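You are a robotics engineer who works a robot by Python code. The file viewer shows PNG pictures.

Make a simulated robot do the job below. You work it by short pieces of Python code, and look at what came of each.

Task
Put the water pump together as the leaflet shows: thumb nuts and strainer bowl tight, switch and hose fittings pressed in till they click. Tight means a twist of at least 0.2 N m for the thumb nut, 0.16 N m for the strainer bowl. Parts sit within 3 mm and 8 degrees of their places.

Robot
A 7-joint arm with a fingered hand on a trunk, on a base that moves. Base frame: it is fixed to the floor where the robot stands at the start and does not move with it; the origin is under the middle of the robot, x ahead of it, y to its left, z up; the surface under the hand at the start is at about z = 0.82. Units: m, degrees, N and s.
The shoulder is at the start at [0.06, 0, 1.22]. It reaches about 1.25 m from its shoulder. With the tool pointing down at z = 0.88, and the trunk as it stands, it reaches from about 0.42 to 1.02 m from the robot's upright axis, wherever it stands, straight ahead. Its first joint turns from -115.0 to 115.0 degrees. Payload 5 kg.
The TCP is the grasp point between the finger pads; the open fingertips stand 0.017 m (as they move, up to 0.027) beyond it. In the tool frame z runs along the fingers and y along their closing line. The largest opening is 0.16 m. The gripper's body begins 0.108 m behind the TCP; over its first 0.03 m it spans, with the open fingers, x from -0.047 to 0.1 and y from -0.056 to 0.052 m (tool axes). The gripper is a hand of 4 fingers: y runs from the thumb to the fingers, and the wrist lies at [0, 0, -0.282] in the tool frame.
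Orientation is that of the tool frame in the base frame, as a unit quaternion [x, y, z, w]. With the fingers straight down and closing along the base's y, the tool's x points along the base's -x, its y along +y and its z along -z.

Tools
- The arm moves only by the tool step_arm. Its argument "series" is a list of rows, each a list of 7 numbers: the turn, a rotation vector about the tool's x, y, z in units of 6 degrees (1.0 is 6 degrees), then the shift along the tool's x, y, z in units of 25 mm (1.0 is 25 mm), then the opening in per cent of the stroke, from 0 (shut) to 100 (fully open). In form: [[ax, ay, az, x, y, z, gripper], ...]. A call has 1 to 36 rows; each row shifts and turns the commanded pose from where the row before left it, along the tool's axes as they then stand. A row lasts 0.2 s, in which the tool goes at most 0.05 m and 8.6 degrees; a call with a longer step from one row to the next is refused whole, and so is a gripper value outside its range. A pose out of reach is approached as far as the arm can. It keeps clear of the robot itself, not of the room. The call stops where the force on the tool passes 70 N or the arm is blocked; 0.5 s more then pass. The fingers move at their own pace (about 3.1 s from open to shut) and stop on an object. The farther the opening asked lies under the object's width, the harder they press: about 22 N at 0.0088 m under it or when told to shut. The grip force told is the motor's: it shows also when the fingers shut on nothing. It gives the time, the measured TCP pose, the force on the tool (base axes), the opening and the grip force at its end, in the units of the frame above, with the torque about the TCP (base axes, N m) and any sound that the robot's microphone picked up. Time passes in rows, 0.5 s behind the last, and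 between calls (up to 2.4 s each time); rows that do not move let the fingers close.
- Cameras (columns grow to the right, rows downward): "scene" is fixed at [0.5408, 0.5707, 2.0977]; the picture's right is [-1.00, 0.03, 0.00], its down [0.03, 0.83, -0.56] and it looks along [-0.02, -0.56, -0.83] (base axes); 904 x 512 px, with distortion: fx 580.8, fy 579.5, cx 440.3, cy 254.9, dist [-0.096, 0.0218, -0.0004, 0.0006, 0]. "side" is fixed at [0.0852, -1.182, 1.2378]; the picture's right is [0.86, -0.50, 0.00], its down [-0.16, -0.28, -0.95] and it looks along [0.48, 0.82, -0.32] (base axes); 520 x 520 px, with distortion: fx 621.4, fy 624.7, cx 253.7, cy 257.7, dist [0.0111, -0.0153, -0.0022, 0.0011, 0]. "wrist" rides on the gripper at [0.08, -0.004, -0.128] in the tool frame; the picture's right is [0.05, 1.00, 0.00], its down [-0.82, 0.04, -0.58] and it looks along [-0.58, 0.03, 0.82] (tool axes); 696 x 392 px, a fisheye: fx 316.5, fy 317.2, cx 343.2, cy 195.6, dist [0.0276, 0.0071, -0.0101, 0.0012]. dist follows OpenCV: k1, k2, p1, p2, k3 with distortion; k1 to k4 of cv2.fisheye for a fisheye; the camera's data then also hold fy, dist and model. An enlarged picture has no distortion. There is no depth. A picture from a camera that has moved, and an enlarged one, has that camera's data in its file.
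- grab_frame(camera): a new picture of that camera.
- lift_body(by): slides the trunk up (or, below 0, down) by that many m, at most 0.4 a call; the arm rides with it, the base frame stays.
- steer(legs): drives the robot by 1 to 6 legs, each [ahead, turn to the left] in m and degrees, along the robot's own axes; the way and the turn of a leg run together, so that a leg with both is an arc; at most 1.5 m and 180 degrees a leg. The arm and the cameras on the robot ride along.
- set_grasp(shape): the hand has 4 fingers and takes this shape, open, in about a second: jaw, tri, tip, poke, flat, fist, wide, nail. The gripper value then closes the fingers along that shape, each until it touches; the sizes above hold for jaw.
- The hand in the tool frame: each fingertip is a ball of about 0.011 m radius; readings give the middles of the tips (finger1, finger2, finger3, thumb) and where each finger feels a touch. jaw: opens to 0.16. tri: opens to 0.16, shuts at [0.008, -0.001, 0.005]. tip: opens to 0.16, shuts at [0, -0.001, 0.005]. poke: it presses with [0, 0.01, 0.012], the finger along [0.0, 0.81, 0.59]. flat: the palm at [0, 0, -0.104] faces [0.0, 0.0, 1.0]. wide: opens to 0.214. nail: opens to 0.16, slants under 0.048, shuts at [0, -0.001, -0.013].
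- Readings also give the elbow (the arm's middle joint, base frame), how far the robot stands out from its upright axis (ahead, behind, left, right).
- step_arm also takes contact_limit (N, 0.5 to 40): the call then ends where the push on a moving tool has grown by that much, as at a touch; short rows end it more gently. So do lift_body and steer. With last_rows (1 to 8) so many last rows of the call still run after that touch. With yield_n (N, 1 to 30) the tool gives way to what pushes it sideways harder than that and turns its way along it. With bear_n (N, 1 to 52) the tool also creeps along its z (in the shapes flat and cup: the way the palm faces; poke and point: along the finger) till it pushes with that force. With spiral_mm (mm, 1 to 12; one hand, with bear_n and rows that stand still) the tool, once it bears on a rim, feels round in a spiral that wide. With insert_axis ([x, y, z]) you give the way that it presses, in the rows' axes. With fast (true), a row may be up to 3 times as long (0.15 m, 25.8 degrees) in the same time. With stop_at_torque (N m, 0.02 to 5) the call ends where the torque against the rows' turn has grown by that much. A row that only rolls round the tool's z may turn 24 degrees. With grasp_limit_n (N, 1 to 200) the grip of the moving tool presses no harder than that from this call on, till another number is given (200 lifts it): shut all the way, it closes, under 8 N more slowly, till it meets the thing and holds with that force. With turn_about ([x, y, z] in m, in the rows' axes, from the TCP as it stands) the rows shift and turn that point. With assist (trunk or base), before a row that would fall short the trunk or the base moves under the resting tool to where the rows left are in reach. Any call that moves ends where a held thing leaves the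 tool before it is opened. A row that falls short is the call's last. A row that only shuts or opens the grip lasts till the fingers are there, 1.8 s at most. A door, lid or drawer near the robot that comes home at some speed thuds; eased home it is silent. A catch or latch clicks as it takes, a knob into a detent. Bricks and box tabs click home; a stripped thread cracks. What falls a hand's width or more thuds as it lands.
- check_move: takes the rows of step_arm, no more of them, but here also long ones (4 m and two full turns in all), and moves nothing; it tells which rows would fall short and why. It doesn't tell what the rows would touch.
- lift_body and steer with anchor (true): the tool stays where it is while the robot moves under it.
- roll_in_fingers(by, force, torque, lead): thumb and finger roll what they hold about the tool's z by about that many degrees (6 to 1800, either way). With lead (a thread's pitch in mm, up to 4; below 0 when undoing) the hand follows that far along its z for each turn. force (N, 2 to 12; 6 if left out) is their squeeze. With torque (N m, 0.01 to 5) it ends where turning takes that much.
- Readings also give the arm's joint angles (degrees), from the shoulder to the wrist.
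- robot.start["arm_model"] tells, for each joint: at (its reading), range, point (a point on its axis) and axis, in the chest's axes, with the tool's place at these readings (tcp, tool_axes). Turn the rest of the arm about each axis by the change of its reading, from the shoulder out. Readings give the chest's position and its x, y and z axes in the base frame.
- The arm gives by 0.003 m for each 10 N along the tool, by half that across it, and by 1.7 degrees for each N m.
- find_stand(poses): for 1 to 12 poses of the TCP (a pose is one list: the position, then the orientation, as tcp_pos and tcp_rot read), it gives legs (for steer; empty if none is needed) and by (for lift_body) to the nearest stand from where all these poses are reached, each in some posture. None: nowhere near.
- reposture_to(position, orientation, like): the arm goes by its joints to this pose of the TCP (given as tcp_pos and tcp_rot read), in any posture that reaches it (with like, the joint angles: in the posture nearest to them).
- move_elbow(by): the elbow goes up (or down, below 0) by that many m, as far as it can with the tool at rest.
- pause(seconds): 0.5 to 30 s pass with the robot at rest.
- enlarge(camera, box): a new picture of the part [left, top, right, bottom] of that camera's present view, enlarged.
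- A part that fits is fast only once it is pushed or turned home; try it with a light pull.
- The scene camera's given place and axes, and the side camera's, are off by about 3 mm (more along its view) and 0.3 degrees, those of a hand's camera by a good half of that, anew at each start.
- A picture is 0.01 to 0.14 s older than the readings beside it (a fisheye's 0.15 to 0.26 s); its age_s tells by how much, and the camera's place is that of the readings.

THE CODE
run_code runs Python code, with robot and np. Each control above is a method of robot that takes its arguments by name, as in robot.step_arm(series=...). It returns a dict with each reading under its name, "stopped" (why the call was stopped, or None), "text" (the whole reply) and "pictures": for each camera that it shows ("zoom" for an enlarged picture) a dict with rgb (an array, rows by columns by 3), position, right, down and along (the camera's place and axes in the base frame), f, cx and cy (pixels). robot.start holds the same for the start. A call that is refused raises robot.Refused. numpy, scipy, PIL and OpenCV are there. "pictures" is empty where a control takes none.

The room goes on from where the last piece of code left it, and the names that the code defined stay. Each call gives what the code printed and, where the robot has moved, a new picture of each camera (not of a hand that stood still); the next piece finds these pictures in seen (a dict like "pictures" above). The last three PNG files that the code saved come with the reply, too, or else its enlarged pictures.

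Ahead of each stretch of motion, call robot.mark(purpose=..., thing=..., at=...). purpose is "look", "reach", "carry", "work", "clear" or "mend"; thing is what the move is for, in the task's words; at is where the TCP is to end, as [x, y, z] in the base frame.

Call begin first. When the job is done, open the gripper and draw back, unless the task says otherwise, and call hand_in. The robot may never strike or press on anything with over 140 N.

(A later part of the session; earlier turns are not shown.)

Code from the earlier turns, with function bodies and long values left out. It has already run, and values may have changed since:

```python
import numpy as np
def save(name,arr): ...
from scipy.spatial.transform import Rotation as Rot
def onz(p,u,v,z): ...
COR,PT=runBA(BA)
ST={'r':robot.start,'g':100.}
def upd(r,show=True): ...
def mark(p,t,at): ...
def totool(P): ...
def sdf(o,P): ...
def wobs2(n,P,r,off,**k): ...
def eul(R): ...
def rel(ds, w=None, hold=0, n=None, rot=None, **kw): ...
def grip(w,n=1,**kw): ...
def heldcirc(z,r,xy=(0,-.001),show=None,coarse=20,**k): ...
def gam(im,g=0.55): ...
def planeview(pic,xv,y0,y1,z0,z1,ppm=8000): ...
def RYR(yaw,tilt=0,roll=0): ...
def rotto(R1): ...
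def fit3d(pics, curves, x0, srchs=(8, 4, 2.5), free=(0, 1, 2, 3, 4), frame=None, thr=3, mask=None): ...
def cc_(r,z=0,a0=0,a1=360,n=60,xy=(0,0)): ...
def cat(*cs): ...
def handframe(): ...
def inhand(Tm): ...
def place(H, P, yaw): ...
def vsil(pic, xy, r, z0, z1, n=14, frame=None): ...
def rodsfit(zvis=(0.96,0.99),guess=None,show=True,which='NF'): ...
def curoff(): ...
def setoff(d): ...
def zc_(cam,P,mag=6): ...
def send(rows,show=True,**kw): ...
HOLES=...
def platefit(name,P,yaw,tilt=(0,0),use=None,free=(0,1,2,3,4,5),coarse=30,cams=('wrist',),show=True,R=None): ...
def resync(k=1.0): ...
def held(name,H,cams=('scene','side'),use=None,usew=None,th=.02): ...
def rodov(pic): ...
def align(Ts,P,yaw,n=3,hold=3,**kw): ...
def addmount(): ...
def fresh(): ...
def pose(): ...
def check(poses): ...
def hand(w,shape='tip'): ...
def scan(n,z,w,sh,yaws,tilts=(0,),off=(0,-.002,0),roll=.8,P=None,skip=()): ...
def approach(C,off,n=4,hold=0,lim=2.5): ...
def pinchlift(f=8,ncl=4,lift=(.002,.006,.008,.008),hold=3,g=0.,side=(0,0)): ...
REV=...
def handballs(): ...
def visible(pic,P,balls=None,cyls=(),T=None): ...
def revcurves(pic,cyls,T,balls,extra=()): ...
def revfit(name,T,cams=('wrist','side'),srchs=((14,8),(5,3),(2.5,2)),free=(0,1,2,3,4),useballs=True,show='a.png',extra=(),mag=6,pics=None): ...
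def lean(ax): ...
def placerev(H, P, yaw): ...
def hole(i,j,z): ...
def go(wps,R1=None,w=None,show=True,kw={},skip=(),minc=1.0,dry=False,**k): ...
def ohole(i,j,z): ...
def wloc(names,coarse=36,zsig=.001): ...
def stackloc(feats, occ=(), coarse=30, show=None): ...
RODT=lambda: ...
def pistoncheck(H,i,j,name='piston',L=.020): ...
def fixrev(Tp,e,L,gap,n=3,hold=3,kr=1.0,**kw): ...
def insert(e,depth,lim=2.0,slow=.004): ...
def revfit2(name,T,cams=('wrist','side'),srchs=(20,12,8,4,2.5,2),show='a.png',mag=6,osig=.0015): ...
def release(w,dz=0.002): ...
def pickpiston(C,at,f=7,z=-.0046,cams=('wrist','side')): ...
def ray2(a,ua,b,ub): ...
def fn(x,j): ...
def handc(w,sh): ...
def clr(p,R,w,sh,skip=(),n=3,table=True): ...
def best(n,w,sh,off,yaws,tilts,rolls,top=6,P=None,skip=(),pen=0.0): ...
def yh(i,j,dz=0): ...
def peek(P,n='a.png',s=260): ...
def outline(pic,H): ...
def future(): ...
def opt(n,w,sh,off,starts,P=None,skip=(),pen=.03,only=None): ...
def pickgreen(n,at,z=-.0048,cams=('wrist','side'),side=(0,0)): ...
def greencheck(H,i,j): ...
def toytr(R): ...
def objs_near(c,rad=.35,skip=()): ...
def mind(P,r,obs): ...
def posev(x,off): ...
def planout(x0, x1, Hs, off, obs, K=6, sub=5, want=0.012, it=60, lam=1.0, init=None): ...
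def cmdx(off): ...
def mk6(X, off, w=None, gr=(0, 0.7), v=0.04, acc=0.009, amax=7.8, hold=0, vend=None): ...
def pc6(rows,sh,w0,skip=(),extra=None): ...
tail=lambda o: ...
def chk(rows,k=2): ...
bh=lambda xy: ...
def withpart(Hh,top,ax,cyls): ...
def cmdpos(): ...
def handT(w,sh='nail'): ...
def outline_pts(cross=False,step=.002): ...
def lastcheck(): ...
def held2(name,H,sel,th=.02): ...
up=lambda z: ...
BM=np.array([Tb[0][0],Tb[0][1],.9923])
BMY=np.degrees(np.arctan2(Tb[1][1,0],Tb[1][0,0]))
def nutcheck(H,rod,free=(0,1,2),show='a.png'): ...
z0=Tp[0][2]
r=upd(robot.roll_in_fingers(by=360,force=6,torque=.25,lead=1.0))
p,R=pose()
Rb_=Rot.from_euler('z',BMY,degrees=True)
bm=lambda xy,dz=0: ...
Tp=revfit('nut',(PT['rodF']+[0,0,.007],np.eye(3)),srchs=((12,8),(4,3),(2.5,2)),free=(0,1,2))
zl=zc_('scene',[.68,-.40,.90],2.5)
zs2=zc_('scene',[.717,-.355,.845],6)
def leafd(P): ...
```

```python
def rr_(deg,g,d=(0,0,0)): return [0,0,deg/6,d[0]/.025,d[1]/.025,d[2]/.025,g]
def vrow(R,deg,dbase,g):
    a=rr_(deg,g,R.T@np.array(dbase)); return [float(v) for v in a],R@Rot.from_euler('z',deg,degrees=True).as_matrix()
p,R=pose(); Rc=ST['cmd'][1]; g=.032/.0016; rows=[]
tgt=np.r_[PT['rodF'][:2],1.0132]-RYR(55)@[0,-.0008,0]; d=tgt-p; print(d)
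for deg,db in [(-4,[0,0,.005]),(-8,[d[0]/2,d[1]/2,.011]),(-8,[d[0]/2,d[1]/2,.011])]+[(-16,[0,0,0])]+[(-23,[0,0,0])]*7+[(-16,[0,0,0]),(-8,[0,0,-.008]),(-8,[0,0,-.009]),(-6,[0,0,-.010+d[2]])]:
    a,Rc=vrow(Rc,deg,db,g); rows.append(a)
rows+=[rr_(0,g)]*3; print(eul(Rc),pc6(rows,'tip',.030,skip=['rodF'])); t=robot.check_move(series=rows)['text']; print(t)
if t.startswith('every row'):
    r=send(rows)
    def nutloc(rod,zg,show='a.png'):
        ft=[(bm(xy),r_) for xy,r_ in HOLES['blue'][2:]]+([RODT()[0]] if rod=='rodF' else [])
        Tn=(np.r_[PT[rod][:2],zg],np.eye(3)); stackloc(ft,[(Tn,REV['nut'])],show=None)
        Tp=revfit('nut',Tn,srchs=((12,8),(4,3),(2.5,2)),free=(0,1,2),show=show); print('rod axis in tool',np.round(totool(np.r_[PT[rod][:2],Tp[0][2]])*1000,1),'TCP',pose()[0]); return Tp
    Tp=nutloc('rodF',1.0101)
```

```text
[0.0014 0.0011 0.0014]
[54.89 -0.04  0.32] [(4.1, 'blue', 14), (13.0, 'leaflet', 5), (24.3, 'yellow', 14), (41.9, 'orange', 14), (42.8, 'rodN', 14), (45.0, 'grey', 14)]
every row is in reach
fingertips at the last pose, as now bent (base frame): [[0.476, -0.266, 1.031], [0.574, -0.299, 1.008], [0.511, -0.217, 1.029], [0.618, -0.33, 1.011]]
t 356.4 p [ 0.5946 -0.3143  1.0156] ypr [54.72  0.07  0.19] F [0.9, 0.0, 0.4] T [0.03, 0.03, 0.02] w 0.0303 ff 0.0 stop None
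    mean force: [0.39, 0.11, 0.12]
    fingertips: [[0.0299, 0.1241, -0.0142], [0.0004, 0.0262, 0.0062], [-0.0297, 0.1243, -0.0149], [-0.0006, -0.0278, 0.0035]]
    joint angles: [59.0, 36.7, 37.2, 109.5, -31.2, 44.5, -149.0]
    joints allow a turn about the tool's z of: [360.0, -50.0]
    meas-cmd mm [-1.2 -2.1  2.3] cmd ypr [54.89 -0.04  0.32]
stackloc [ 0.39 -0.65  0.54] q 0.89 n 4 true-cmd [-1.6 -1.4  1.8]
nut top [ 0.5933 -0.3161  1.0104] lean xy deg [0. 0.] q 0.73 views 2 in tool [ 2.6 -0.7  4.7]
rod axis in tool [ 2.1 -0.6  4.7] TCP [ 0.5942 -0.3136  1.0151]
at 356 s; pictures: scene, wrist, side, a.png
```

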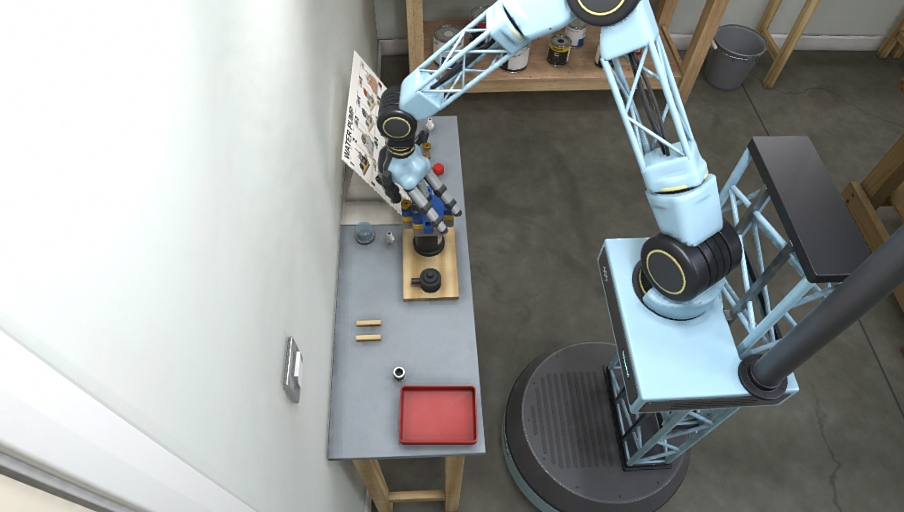

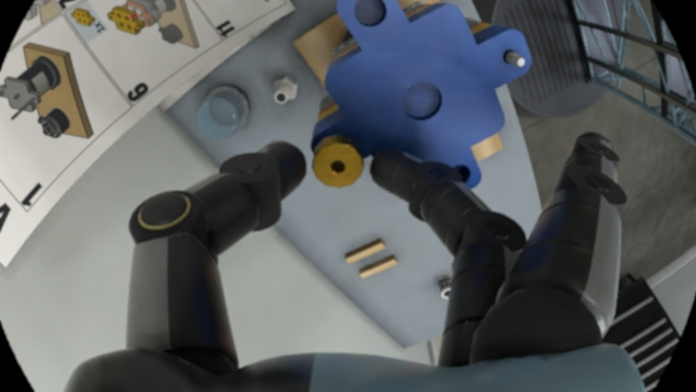

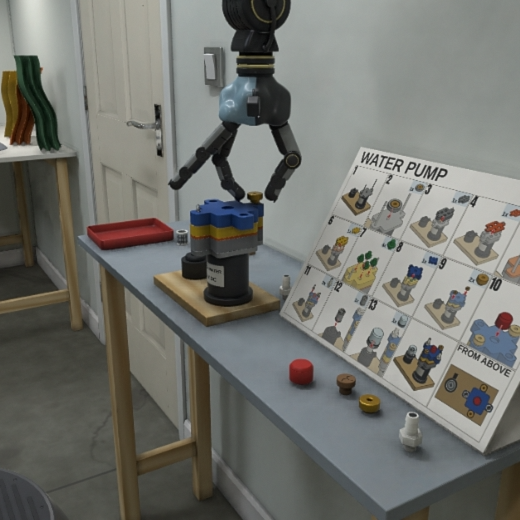

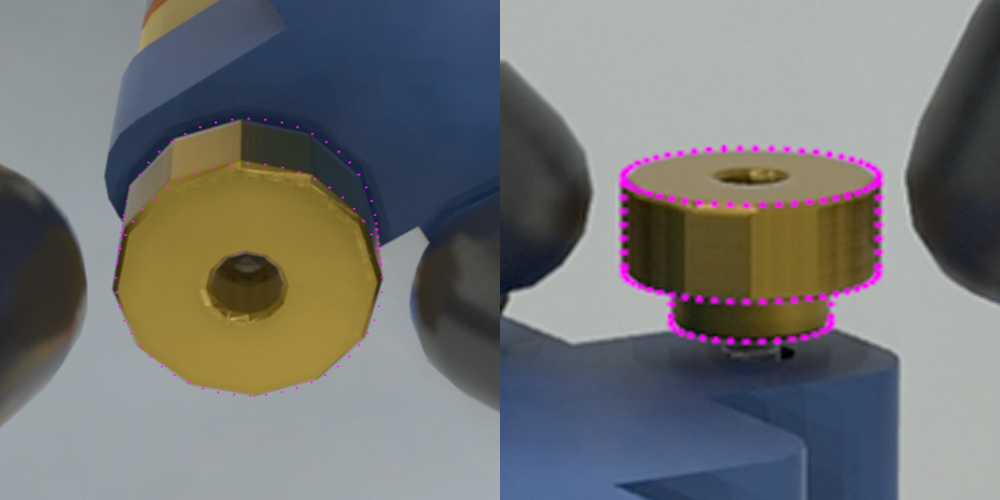

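```python
def turnrows(tot,g,mx=24):
    s=np.sign(tot); a=abs(tot); n=int(np.ceil((a-20)/mx))+2; w=np.ones(n); w[0]=w[-1]=.45; 
    while (w/w.sum()*a).max()>mx-.2: n+=1; w=np.ones(n); w[0]=w[-1]=.45
    return [[0,0,float(s*v/6),0,0,0,float(g)] for v in w/w.sum()*a]
def yawnow(): return toytr(ST['cmd'][1])[0]
def brief(r): print('t',r['clock'],'yaw',round(toytr(Rot.from_quat(r['tcp_rot']).as_matrix())[0],1),'p',r['tcp_pos'],'F',r['force'],'T',r['ft_torque'],'w',r['grip_width'],'ff',r['finger_force'],'touch',r.get('touch'),'stop',r['stopped'],[l for l in r['text'].split('\n') if l.startswith(('sound','heard','out of'))])
def stroke(deg,f=8,tq=.12,pre=()):
    if pre: brief(send(list(pre),show=False))
    r=send([[0,0,0,0,0,0,.016/.0016]]+turnrows(deg,.016/.0016),show=False,grasp_limit_n=f,stop_at_torque=tq); brief(r)
    if r['stopped']: ST['cmd']=(ST['cmd'][0],pose()[1])
    return r
def back(deg,w=.032,hold=0):
    r=send([[0,0,0,0,0,0,w/.0016]]+turnrows(-deg,w/.0016)+[[0,0,0,0,0,0,w/.0016]]*hold,show=False); brief(r); return r
r=stroke(150,pre=[rr_(0,ST['g'],(.0018,0,.0018))])
```

```text
t 357.0 yaw 54.5 p [0.5938, -0.316, 1.0133] F [-1.4, -0.2, -1.1] T [-0.01, -0.01, 0.01] w 0.0303 ff 0.2 touch None stop None []
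t 359.9 yaw -95.5 p [0.5951, -0.3151, 1.0133] F [0.1, 2.4, -0.5] T [0.0, -0.03, 0.02] w 0.0215 ff 8.1 touch [None, [0.0013, 0.0125, 0.0057], None, [-0.0011, -0.0136, 0.0042]] stop None []
at 360 s; pictures: scene, wrist, side
```

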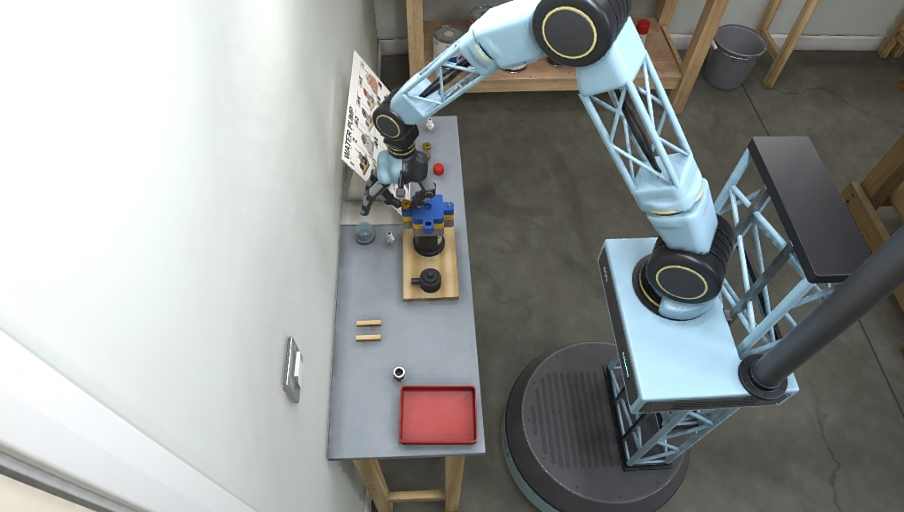

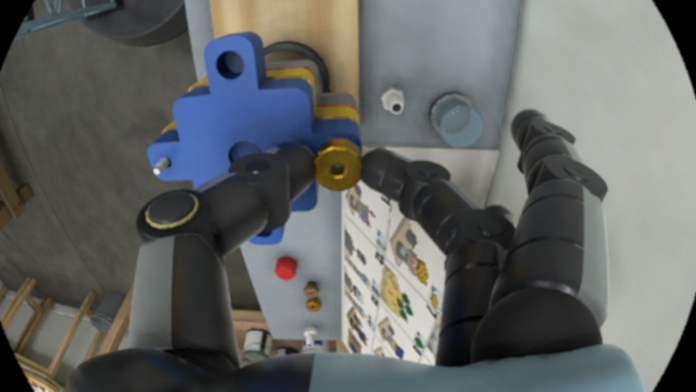

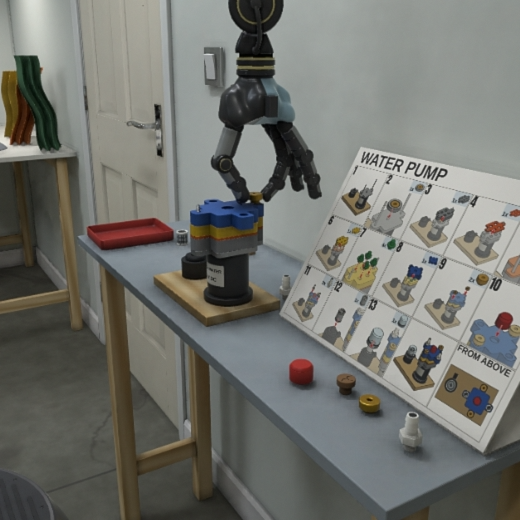

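```python
for i in range(3):
    back(150,w=.034); r=stroke(150)
    if r['stopped']: break
else:
    back(150,w=.034,hold=2); Tp=nutloc('rodF',1.0088)
```

```text
t 362.9 yaw 55.3 p [0.5946, -0.3151, 1.0135] F [0.5, -0.3, -0.7] T [0.01, 0.0, 0.01] w 0.0332 ff 0.0 touch None stop None []
t 365.8 yaw -95.7 p [0.5956, -0.3151, 1.0131] F [-1.7, 3.4, -0.5] T [-0.01, 0.0, 0.02] w 0.022 ff 8.0 touch [None, [0.0006, 0.0109, 0.0066], None, [0.0, -0.0128, 0.004]] stop None []
t 368.9 yaw 55.2 p [0.5938, -0.3166, 1.0112] F [0.4, 0.3, 0.4] T [0.03, -0.02, -0.01] w 0.0335 ff 0.1 touch None stop None []
t 371.9 yaw -95.5 p [0.595, -0.3143, 1.0127] F [-1.7, 1.5, -0.2] T [0.04, -0.03, 0.0] w 0.0209 ff 7.9 touch [None, [0.0009, 0.0122, 0.0058], None, [-0.0008, -0.0118, 0.0045]] stop None []
t 375.0 yaw 55.2 p [0.595, -0.3158, 1.0127] F [-0.4, 0.7, 0.0] T [-0.01, -0.01, 0.03] w 0.0346 ff 0.2 touch None stop None []
t 378.1 yaw -95.8 p [0.5946, -0.3149, 1.0132] F [1.5, 1.7, 0.1] T [0.01, -0.08, 0.03] w 0.024 ff 7.5 touch [None, [0.0006, 0.0134, 0.0066], None, [-0.0008, -0.0122, 0.0034]] stop None []
t 381.4 yaw 54.9 p [0.5937, -0.3138, 1.0128] F [-0.1, -0.1, 0.2] T [-0.01, 0.0, 0.0] w 0.0324 ff 0.0 touch None stop None []
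stackloc [-0.55 -1.24  2.02] q 0.95 n 4 true-cmd [-0.4 -0.5  1.4]
nut top [ 0.5934 -0.3162  1.0089] lean xy deg [0. 0.] q 0.65 views 2 in tool [ 2.2 -0.4  4. ]
rod axis in tool [ 1.8 -0.2  4. ] TCP [ 0.5943 -0.3141  1.0129]
at 381 s; pictures: scene, wrist, side, a.png
```

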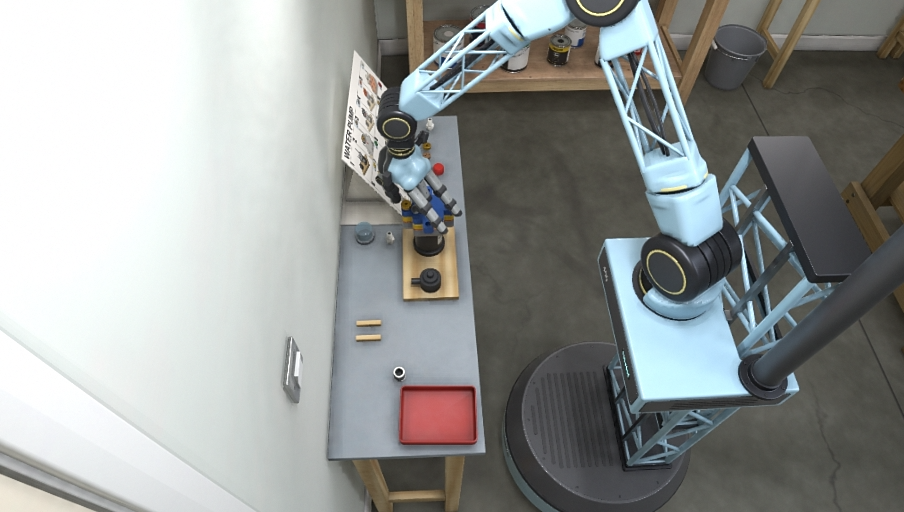

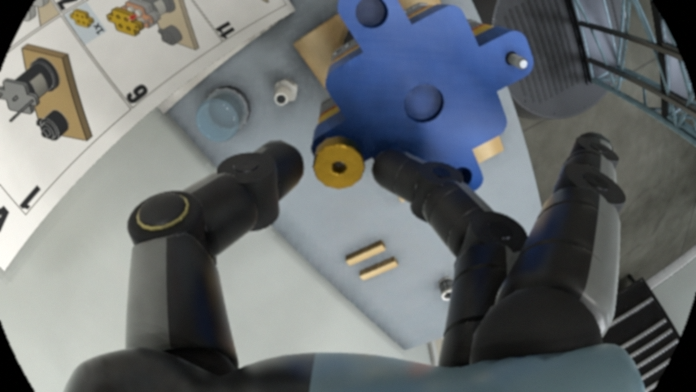

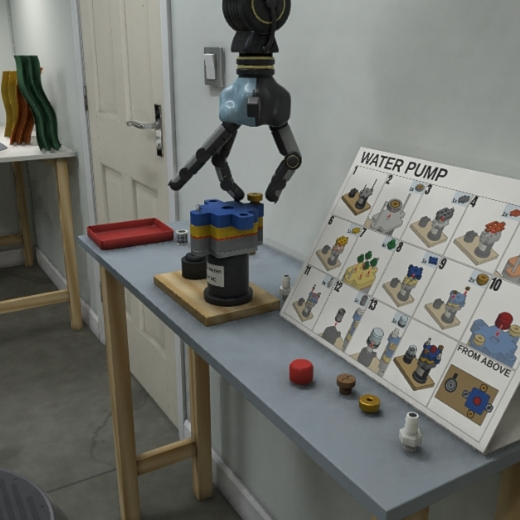

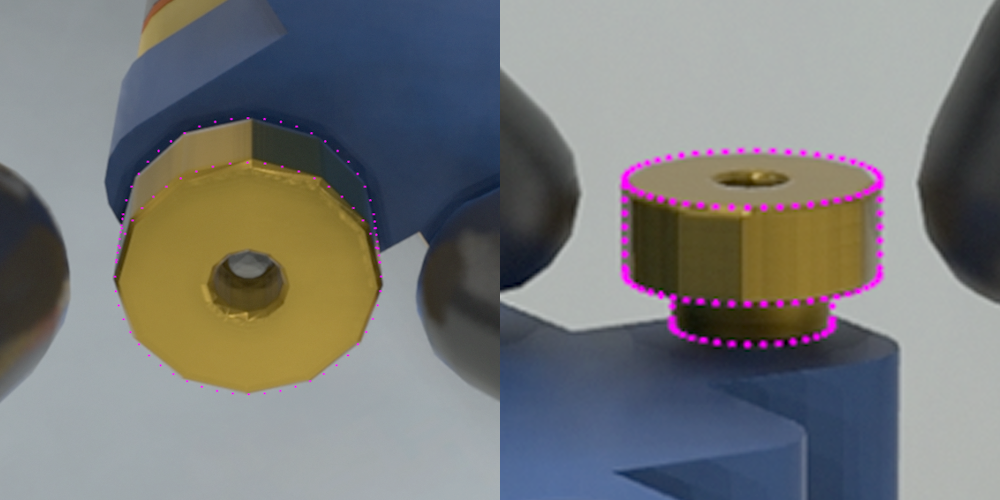

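```python
for i in range(4):
    r=stroke(150,tq=.10)
    if r['stopped'] or abs(r['ft_torque'][2])>.07: break
    back(150,w=.034)
print(r['text'])
```

```text
t 384.4 yaw -95.3 p [0.5951, -0.3152, 1.0125] F [-1.9, 0.9, -0.2] T [0.03, -0.02, 0.04] w 0.0207 ff 8.0 touch [None, [0.0014, 0.0116, 0.0061], None, [-0.0012, -0.0115, 0.006]] stop None []
t 387.6 yaw 55.0 p [0.5934, -0.3161, 1.0135] F [-0.8, 0.7, 0.4] T [0.02, -0.01, 0.02] w 0.0332 ff 0.0 touch None stop None []
t 390.5 yaw -95.4 p [0.5954, -0.3145, 1.0121] F [-1.1, 0.6, 0.5] T [0.01, 0.06, 0.04] w 0.0216 ff 7.7 touch [None, [0.0013, 0.0126, 0.0056], None, [-0.0018, -0.0126, 0.0054]] stop None []
t 393.8 yaw 55.3 p [0.5946, -0.3143, 1.0136] F [-0.2, 0.2, -0.5] T [-0.02, 0.01, 0.02] w 0.0329 ff 0.0 touch None stop None []
t 396.7 yaw -95.4 p [0.5938, -0.3135, 1.0135] F [-0.9, 0.8, -0.1] T [0.0, 0.07, 0.01] w 0.022 ff 8.2 touch [None, [0.0007, 0.0121, 0.0058], None, [-0.0014, -0.0127, 0.0051]] stop None []
t 399.8 yaw 55.2 p [0.5936, -0.3136, 1.0135] F [0.5, 0.1, 0.1] T [-0.01, -0.01, 0.01] w 0.033 ff 0.0 touch None stop None []
t 402.6 yaw -95.2 p [0.5934, -0.3138, 1.0133] F [-0.7, 1.6, -0.1] T [-0.01, 0.02, 0.05] w 0.0207 ff 7.3 touch [None, [-0.0005, 0.0134, 0.0056], None, [0.0001, -0.0113, 0.0054]] stop None []
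t 406.3 yaw 55.0 p [0.5953, -0.3149, 1.0135] F [-0.1, 0.1, -0.8] T [0.05, 0.0, 0.01] w 0.0328 ff 0.4 touch None stop None []
clock: 402.6
tcp_pos: [0.5934, -0.3138, 1.0133]
tcp_rot: [0.738, 0.674, 0.001, -0.002]
force: [-0.7, 1.6, -0.1]
ft_torque: [-0.01, 0.02, 0.05]
grip_width: 0.0207
finger_force: 7.3
shape: tip
fingertips: [[0.0291, 0.0952, 0.0045], [0.0, 0.0213, 0.0058], [-0.0298, 0.0973, 0.0039], [-0.0004, -0.0216, 0.0041]]
touch: [-, [-0.0005, 0.0134, 0.0056], -, [0.0001, -0.0113, 0.0054]]
joint angles: [31.0, 31.4, 0.4, 109.5, -0.1, 39.3, -25.2]
elbow: [0.3154, -0.1515, 1.6228]
joints allow a turn about the tool's z of: [250.0, -200.0]
trunk travel left (down, up): [-0.576, 0.414]
robot x, y, heading: [-0.0013, -0.0014, -0.2]
stands out: [0.705, 0.31, 0.35, 0.381]
chest position: [0.0004, 0.0004, 1.2211]
chest axes: [[1.0, 0.0, -0.0001], [0.0, 1.0, -0.0001], [0.0001, 0.0001, 1.0]]
at 406 s; pictures: scene, wrist, side
```

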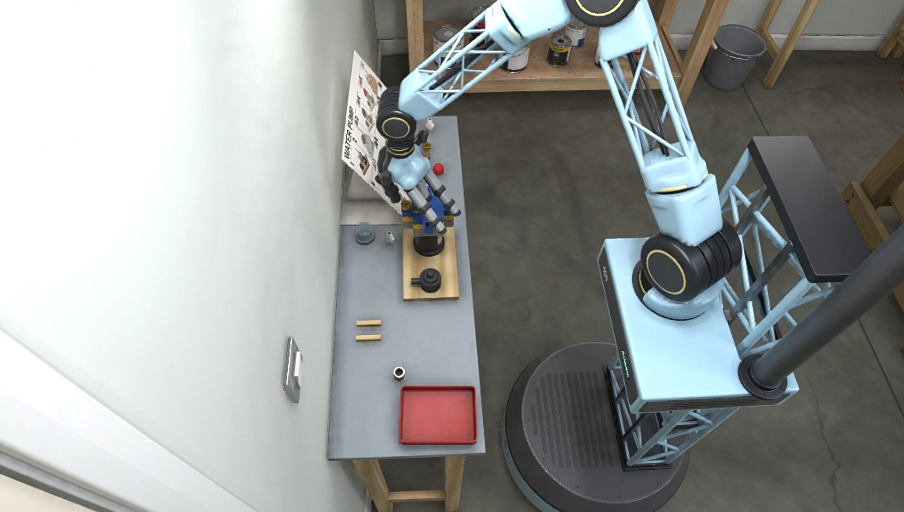

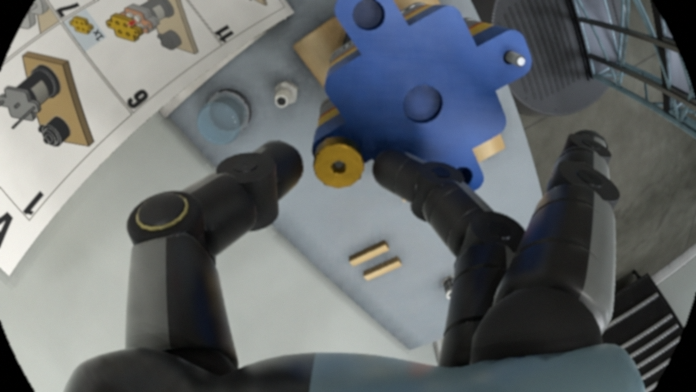

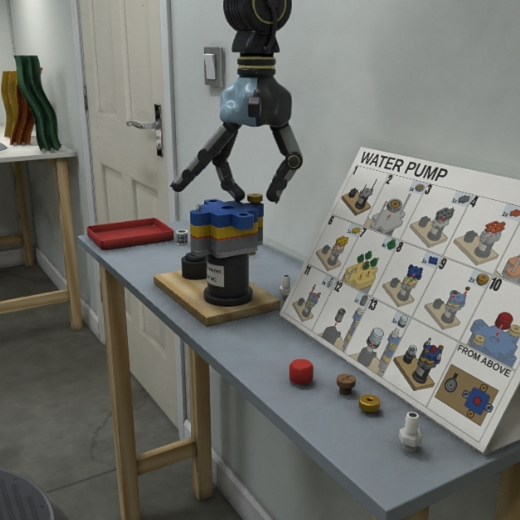

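```python
Tp=nutloc('rodF',1.0075)
Tb=platefit('blue',BM,BMY,cams=('side',),use=[2,3,4],free=(0,2),show=False)
```

```text
stackloc [ 1.91 -2.36 -0.4 ] q 0.36 n 4 true-cmd [-2.1 -0.8  3.5]
nut top [ 0.593  -0.3151  1.0073] lean xy deg [0. 0.] q 0.58 views 2 in tool [ 0.3 -0.7  7.7]
rod axis in tool [ 0.5 -1.4  7.7] TCP [ 0.5927 -0.3144  1.015 ]
blue fit [ 0.5418 -0.3169  0.9923] [0.   0.   0.34] q 1.0 n 3
at 406 s; pictures: a.png
```

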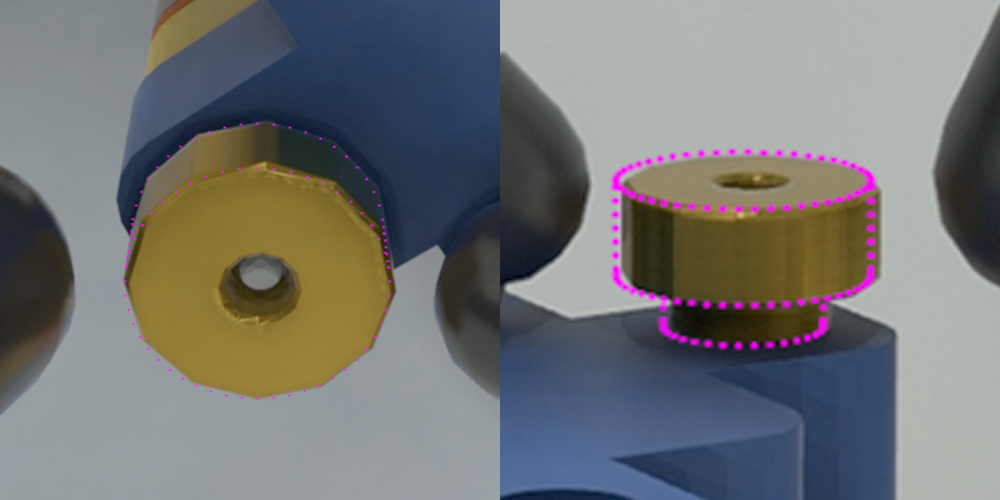

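```python
brief(send([rr_(0,ST['g'],(.0006,0,.0022))],show=False))
def tight(deg,tq,step=3.,f=22,close=True):
    n=int(round(deg/step)); g=.010/.0016 if close else ST['g']
    r=send(([[0,0,0,0,0,0,g]] if close else [])+[[0,0,deg/n/6,0,0,0,g]]*n,show=False,grasp_limit_n=f,stop_at_torque=tq); brief(r)
    if r['stopped']: ST['cmd']=(ST['cmd'][0],pose()[1])
    return r
r=tight(63,.18); print(r['text'])
```

```text
t 407.1 yaw 54.8 p [0.5934, -0.3167, 1.0126] F [-0.2, 0.5, 3.7] T [0.11, 0.07, -0.03] w 0.0335 ff 0.0 touch None stop None []
t 413.3 yaw -8.0 p [0.5929, -0.3162, 1.0126] F [-0.8, 0.2, 2.5] T [0.02, 0.01, 0.1] w 0.0146 ff 11.6 touch [None, [-0.0005, 0.013, 0.0058], None, [-0.0009, -0.0122, 0.0032]] stop None []
clock: 413.3
tcp_pos: [0.5929, -0.3162, 1.0126]
tcp_rot: [0.07, 0.998, 0.001, -0.002]
force: [-0.8, 0.2, 2.5]
ft_torque: [0.02, 0.01, 0.1]
grip_width: 0.0146
finger_force: 11.6
shape: tip
fingertips: [[0.0303, 0.096, 0.0044], [-0.0007, 0.0175, 0.0056], [-0.0296, 0.1028, 0.0018], [0.0003, -0.0194, 0.003]]
touch: [-, [-0.0005, 0.013, 0.0058], -, [-0.0009, -0.0122, 0.0032]]
joint angles: [47.4, 33.2, 21.5, 109.6, -18.0, 40.8, -97.3]
elbow: [0.2793, -0.2174, 1.6165]
joints allow a turn about the tool's z of: [340.0, -110.0]
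trunk travel left (down, up): [-0.576, 0.414]
robot x, y, heading: [-0.0013, -0.0014, -0.2]
stands out: [0.658, 0.31, 0.35, 0.392]
chest position: [0.0003, 0.0003, 1.2211]
chest axes: [[1.0, 0.0001, 0.0001], [-0.0001, 1.0, 0.0], [-0.0001, 0.0, 1.0]]
at 414 s; pictures: scene, wrist, side
```

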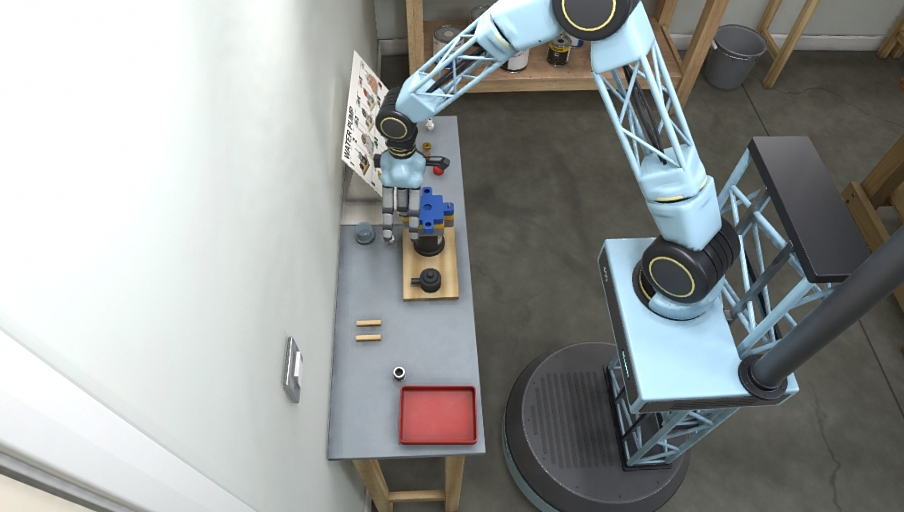

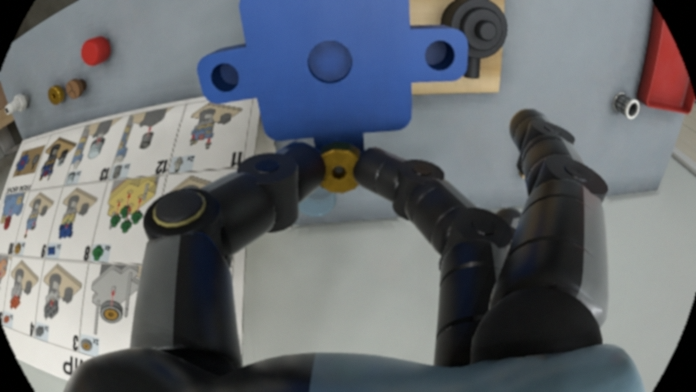

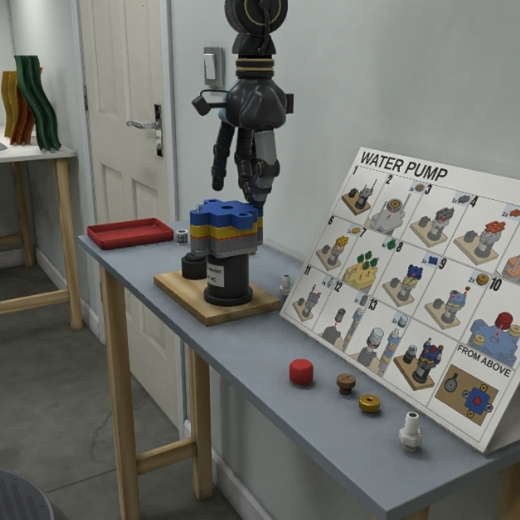

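```python
peek(PT['rodF']+[0,0,.002],s=200)
```

```text
at 414 s; pictures: a.png
```

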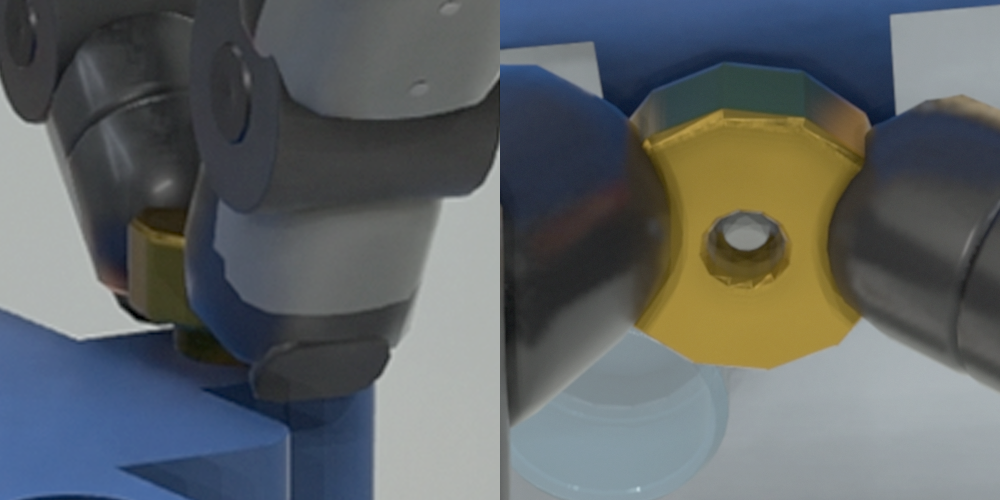

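```python
Tp=nutloc('rodF',1.0073)
for y in(14,10,0,-10,-14): print(y,clr(np.r_[PT['rodF'][:2],1.0075],RYR(y),.024,'tip+',skip=['rodF'],n=2))
```

```text
stackloc [-1.26  2.9   0.44] q 1.0 n 3 true-cmd [-1.5 -3.   2.2]
nut top [ 0.5933 -0.3174  1.0074] lean xy deg [0. 0.] q 0.65 views 2 in tool [-0.4 -0.2  4. ]
rod axis in tool [-0.3  1.5  4.1] TCP [ 0.5929 -0.3172  1.0115]
14 [(1.7, 'blue'), (19.5, 'yellow')]
10 [(2.1, 'blue'), (19.9, 'yellow')]
0 [(2.3, 'blue'), (20.0, 'yellow')]
-10 [(1.7, 'blue'), (19.9, 'yellow')]
-14 [(0.7, 'blue'), (19.4, 'yellow')]
at 414 s; pictures: a.png
```

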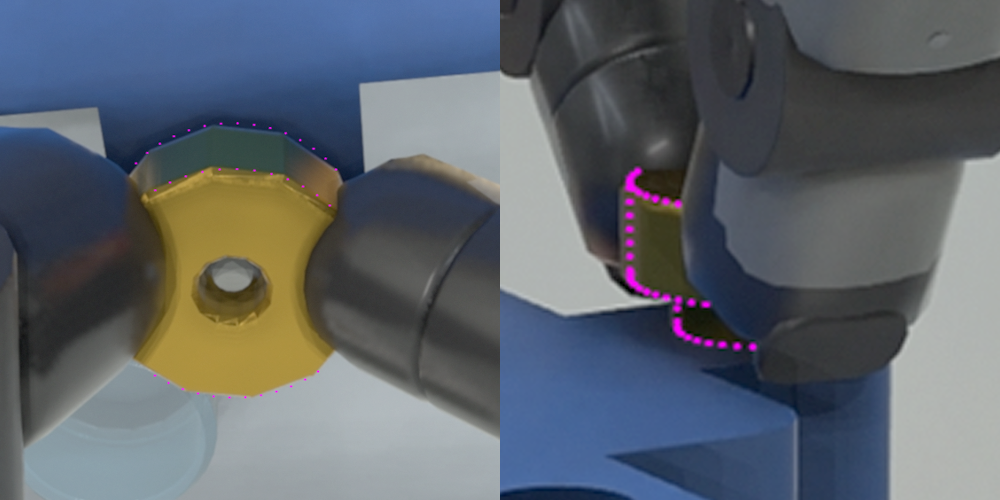

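```python
g=.033/.0016
r=send([rr_(0,g),rr_(-7,g,(0,0,.001)),rr_(-7,g,(0,0,.0014)),rr_(-5,g,(0,0,.0011))],show=False); brief(r)
r=tight(22,.20,step=2.)
peek(PT['rodF']+[0,0,.002],s=200); print(r['fingertips'])
```

```text
t 416.4 yaw 10.8 p [0.5943, -0.3153, 1.0074] F [-0.3, 0.9, 0.1] T [0.0, -0.01, 0.04] w 0.0329 ff 0.2 touch None stop None []
t 420.8 yaw -11.3 p [0.5931, -0.3149, 1.0101] F [-1.9, 2.3, 4.4] T [0.24, -0.1, 0.05] w 0.0207 ff 22.0 touch [None, [0.0, 0.014, 0.0044], None, [0.0013, -0.0122, 0.0026]] stop None []
[[0.0302, 0.0943, 0.0049], [-0.0002, 0.0168, 0.0049], [-0.0302, 0.098, 0.0037], [0.0004, -0.0182, 0.0018]]
at 422 s; pictures: scene, wrist, side, a.png
```

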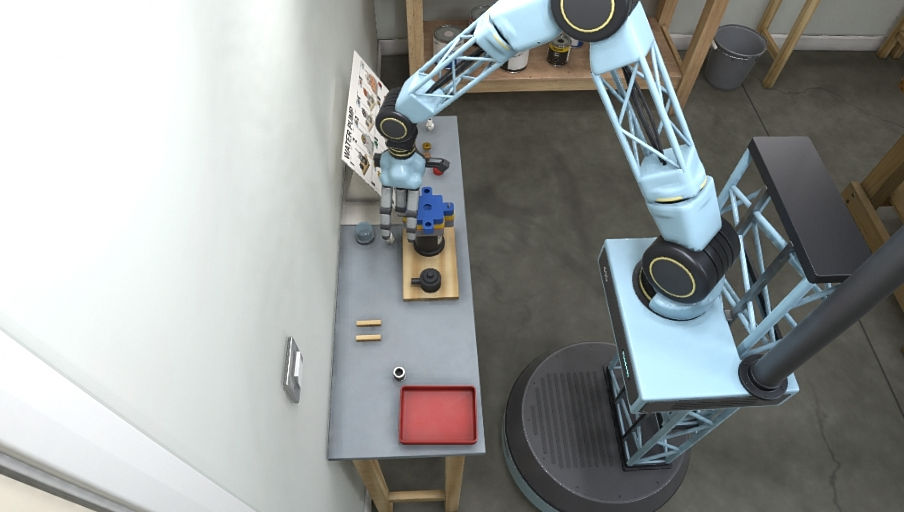

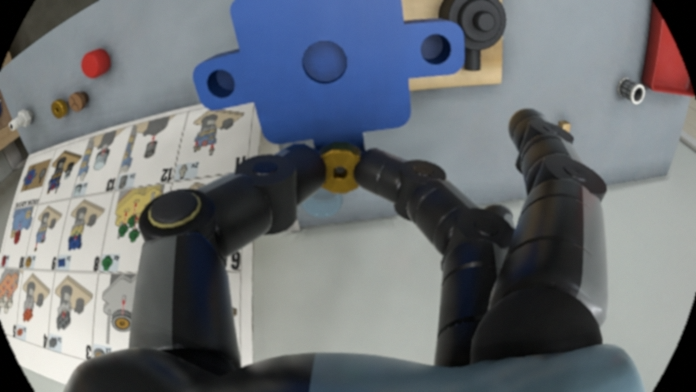

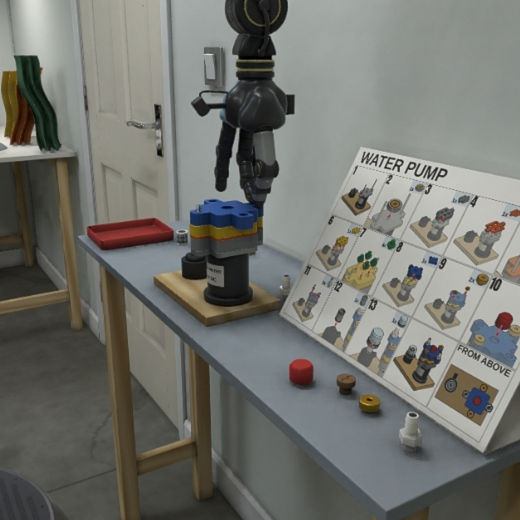

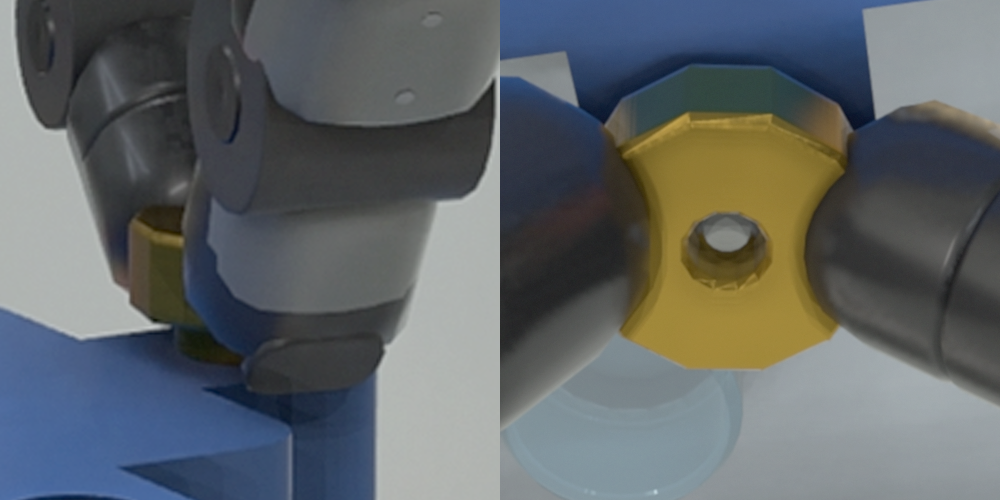

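```python
g=.034/.0016
rows=[rr_(0,g),rr_(-3,g,(0,0,-.0028)),rr_(-6,g,(0,0,-.0027))]+turnrows(-57,g)+[rr_(0,g)]*2
r=send(rows,show=False); brief(r)
Tp=nutloc('rodF',1.0070)
def nutside(rod,zg):
    T=revfit('nut',(np.r_[PT[rod][:2],zg],np.eye(3)),cams=('side',),srchs=((6,4),(3,2),(2,2)),free=(0,2),show='b.png'); return T[0][2]
nutside('rodF',1.007)
```

```text
t 425.3 yaw 54.9 p [0.5945, -0.317, 1.0129] F [-0.4, 0.8, -0.2] T [0.0, 0.01, 0.0] w 0.0348 ff 0.0 touch None stop None []
stackloc [0.11 1.17 0.57] q 0.68 n 4 true-cmd [-1.7 -3.3  1.8]
nut top [ 0.5931 -0.3173  1.0077] lean xy deg [0. 0.] q 0.55 views 2 in tool [-0.4 -0.3  5.4]
rod axis in tool [-1.9  0.3  5.4] TCP [ 0.5927 -0.3174  1.0131]
nut top [ 0.5936 -0.3157  1.0073] lean xy deg [0. 0.] q 0.83 views 1 in tool [-2.   0.3  5.8]
at 428 s; pictures: scene, wrist, side, a.png, b.png
```

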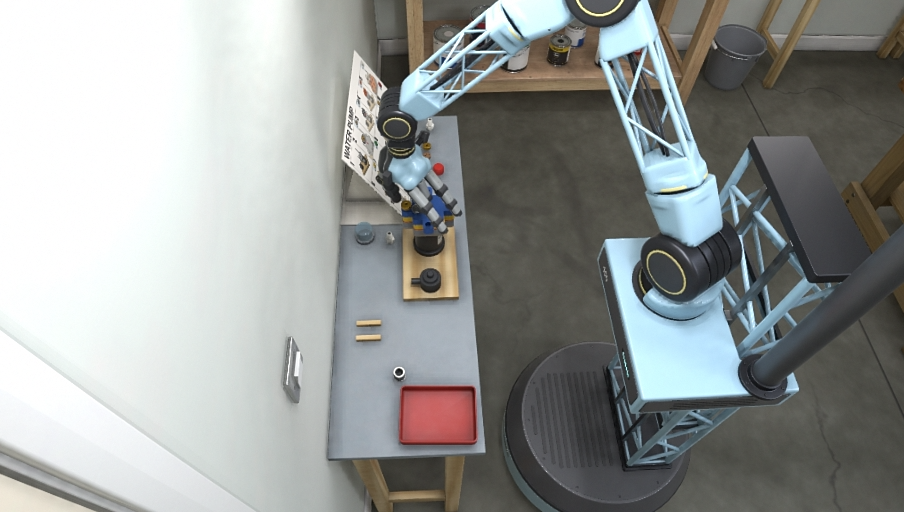

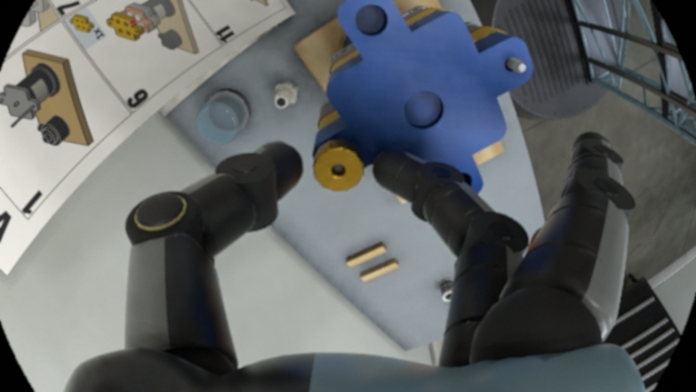

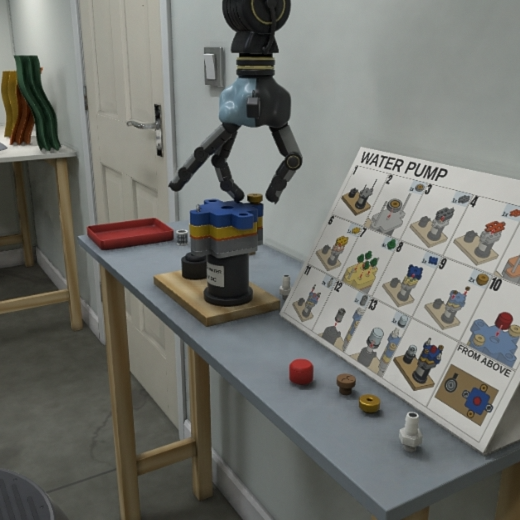

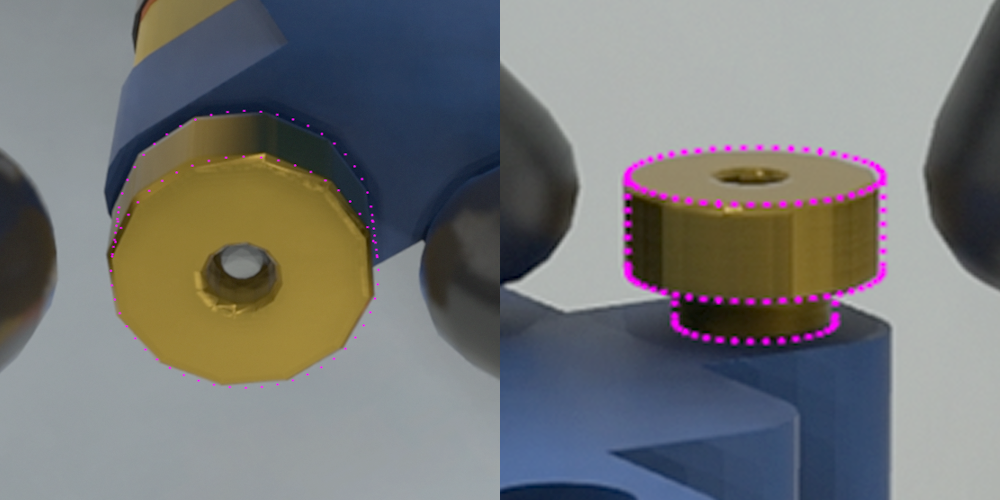

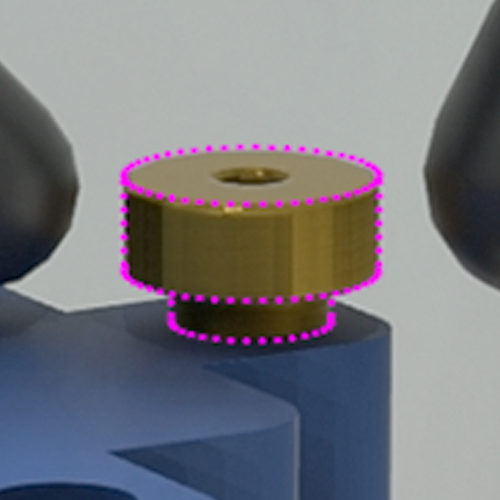

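```python
brief(send([rr_(0,ST['g'],(0,0,.0012))],show=False))
r=send([rr_(0,0.)]+[rr_(5,0.)]*11,show=False,grasp_limit_n=200,stop_at_torque=.24); brief(r); print(r['fingertips'])
if r['stopped']: ST['cmd']=(ST['cmd'][0],pose()[1])
peek(PT['rodF']+[0,0,.002],s=200)
```

```text
t 428.8 yaw 54.6 p [0.5932, -0.3145, 1.0116] F [-0.1, 0.4, -0.3] T [0.02, -0.02, -0.01] w 0.0348 ff 0.1 touch None stop None []
t 434.8 yaw 1.1 p [0.5938, -0.3155, 1.0114] F [-0.3, 2.2, -0.2] T [-0.02, 0.04, 0.22] w 0.0189 ff 21.9 touch [None, [-0.0016, 0.0132, 0.006], None, [0.0008, -0.0122, 0.0048]] stop stopped in row 12: the torque grew by the amount asked; the commanded pose is now the measured one []
[[0.0302, 0.0953, 0.0054], [-0.0003, 0.0185, 0.0062], [-0.0301, 0.097, 0.0042], [0.0008, -0.0207, 0.0033]]
at 435 s; pictures: scene, wrist, side, a.png
```

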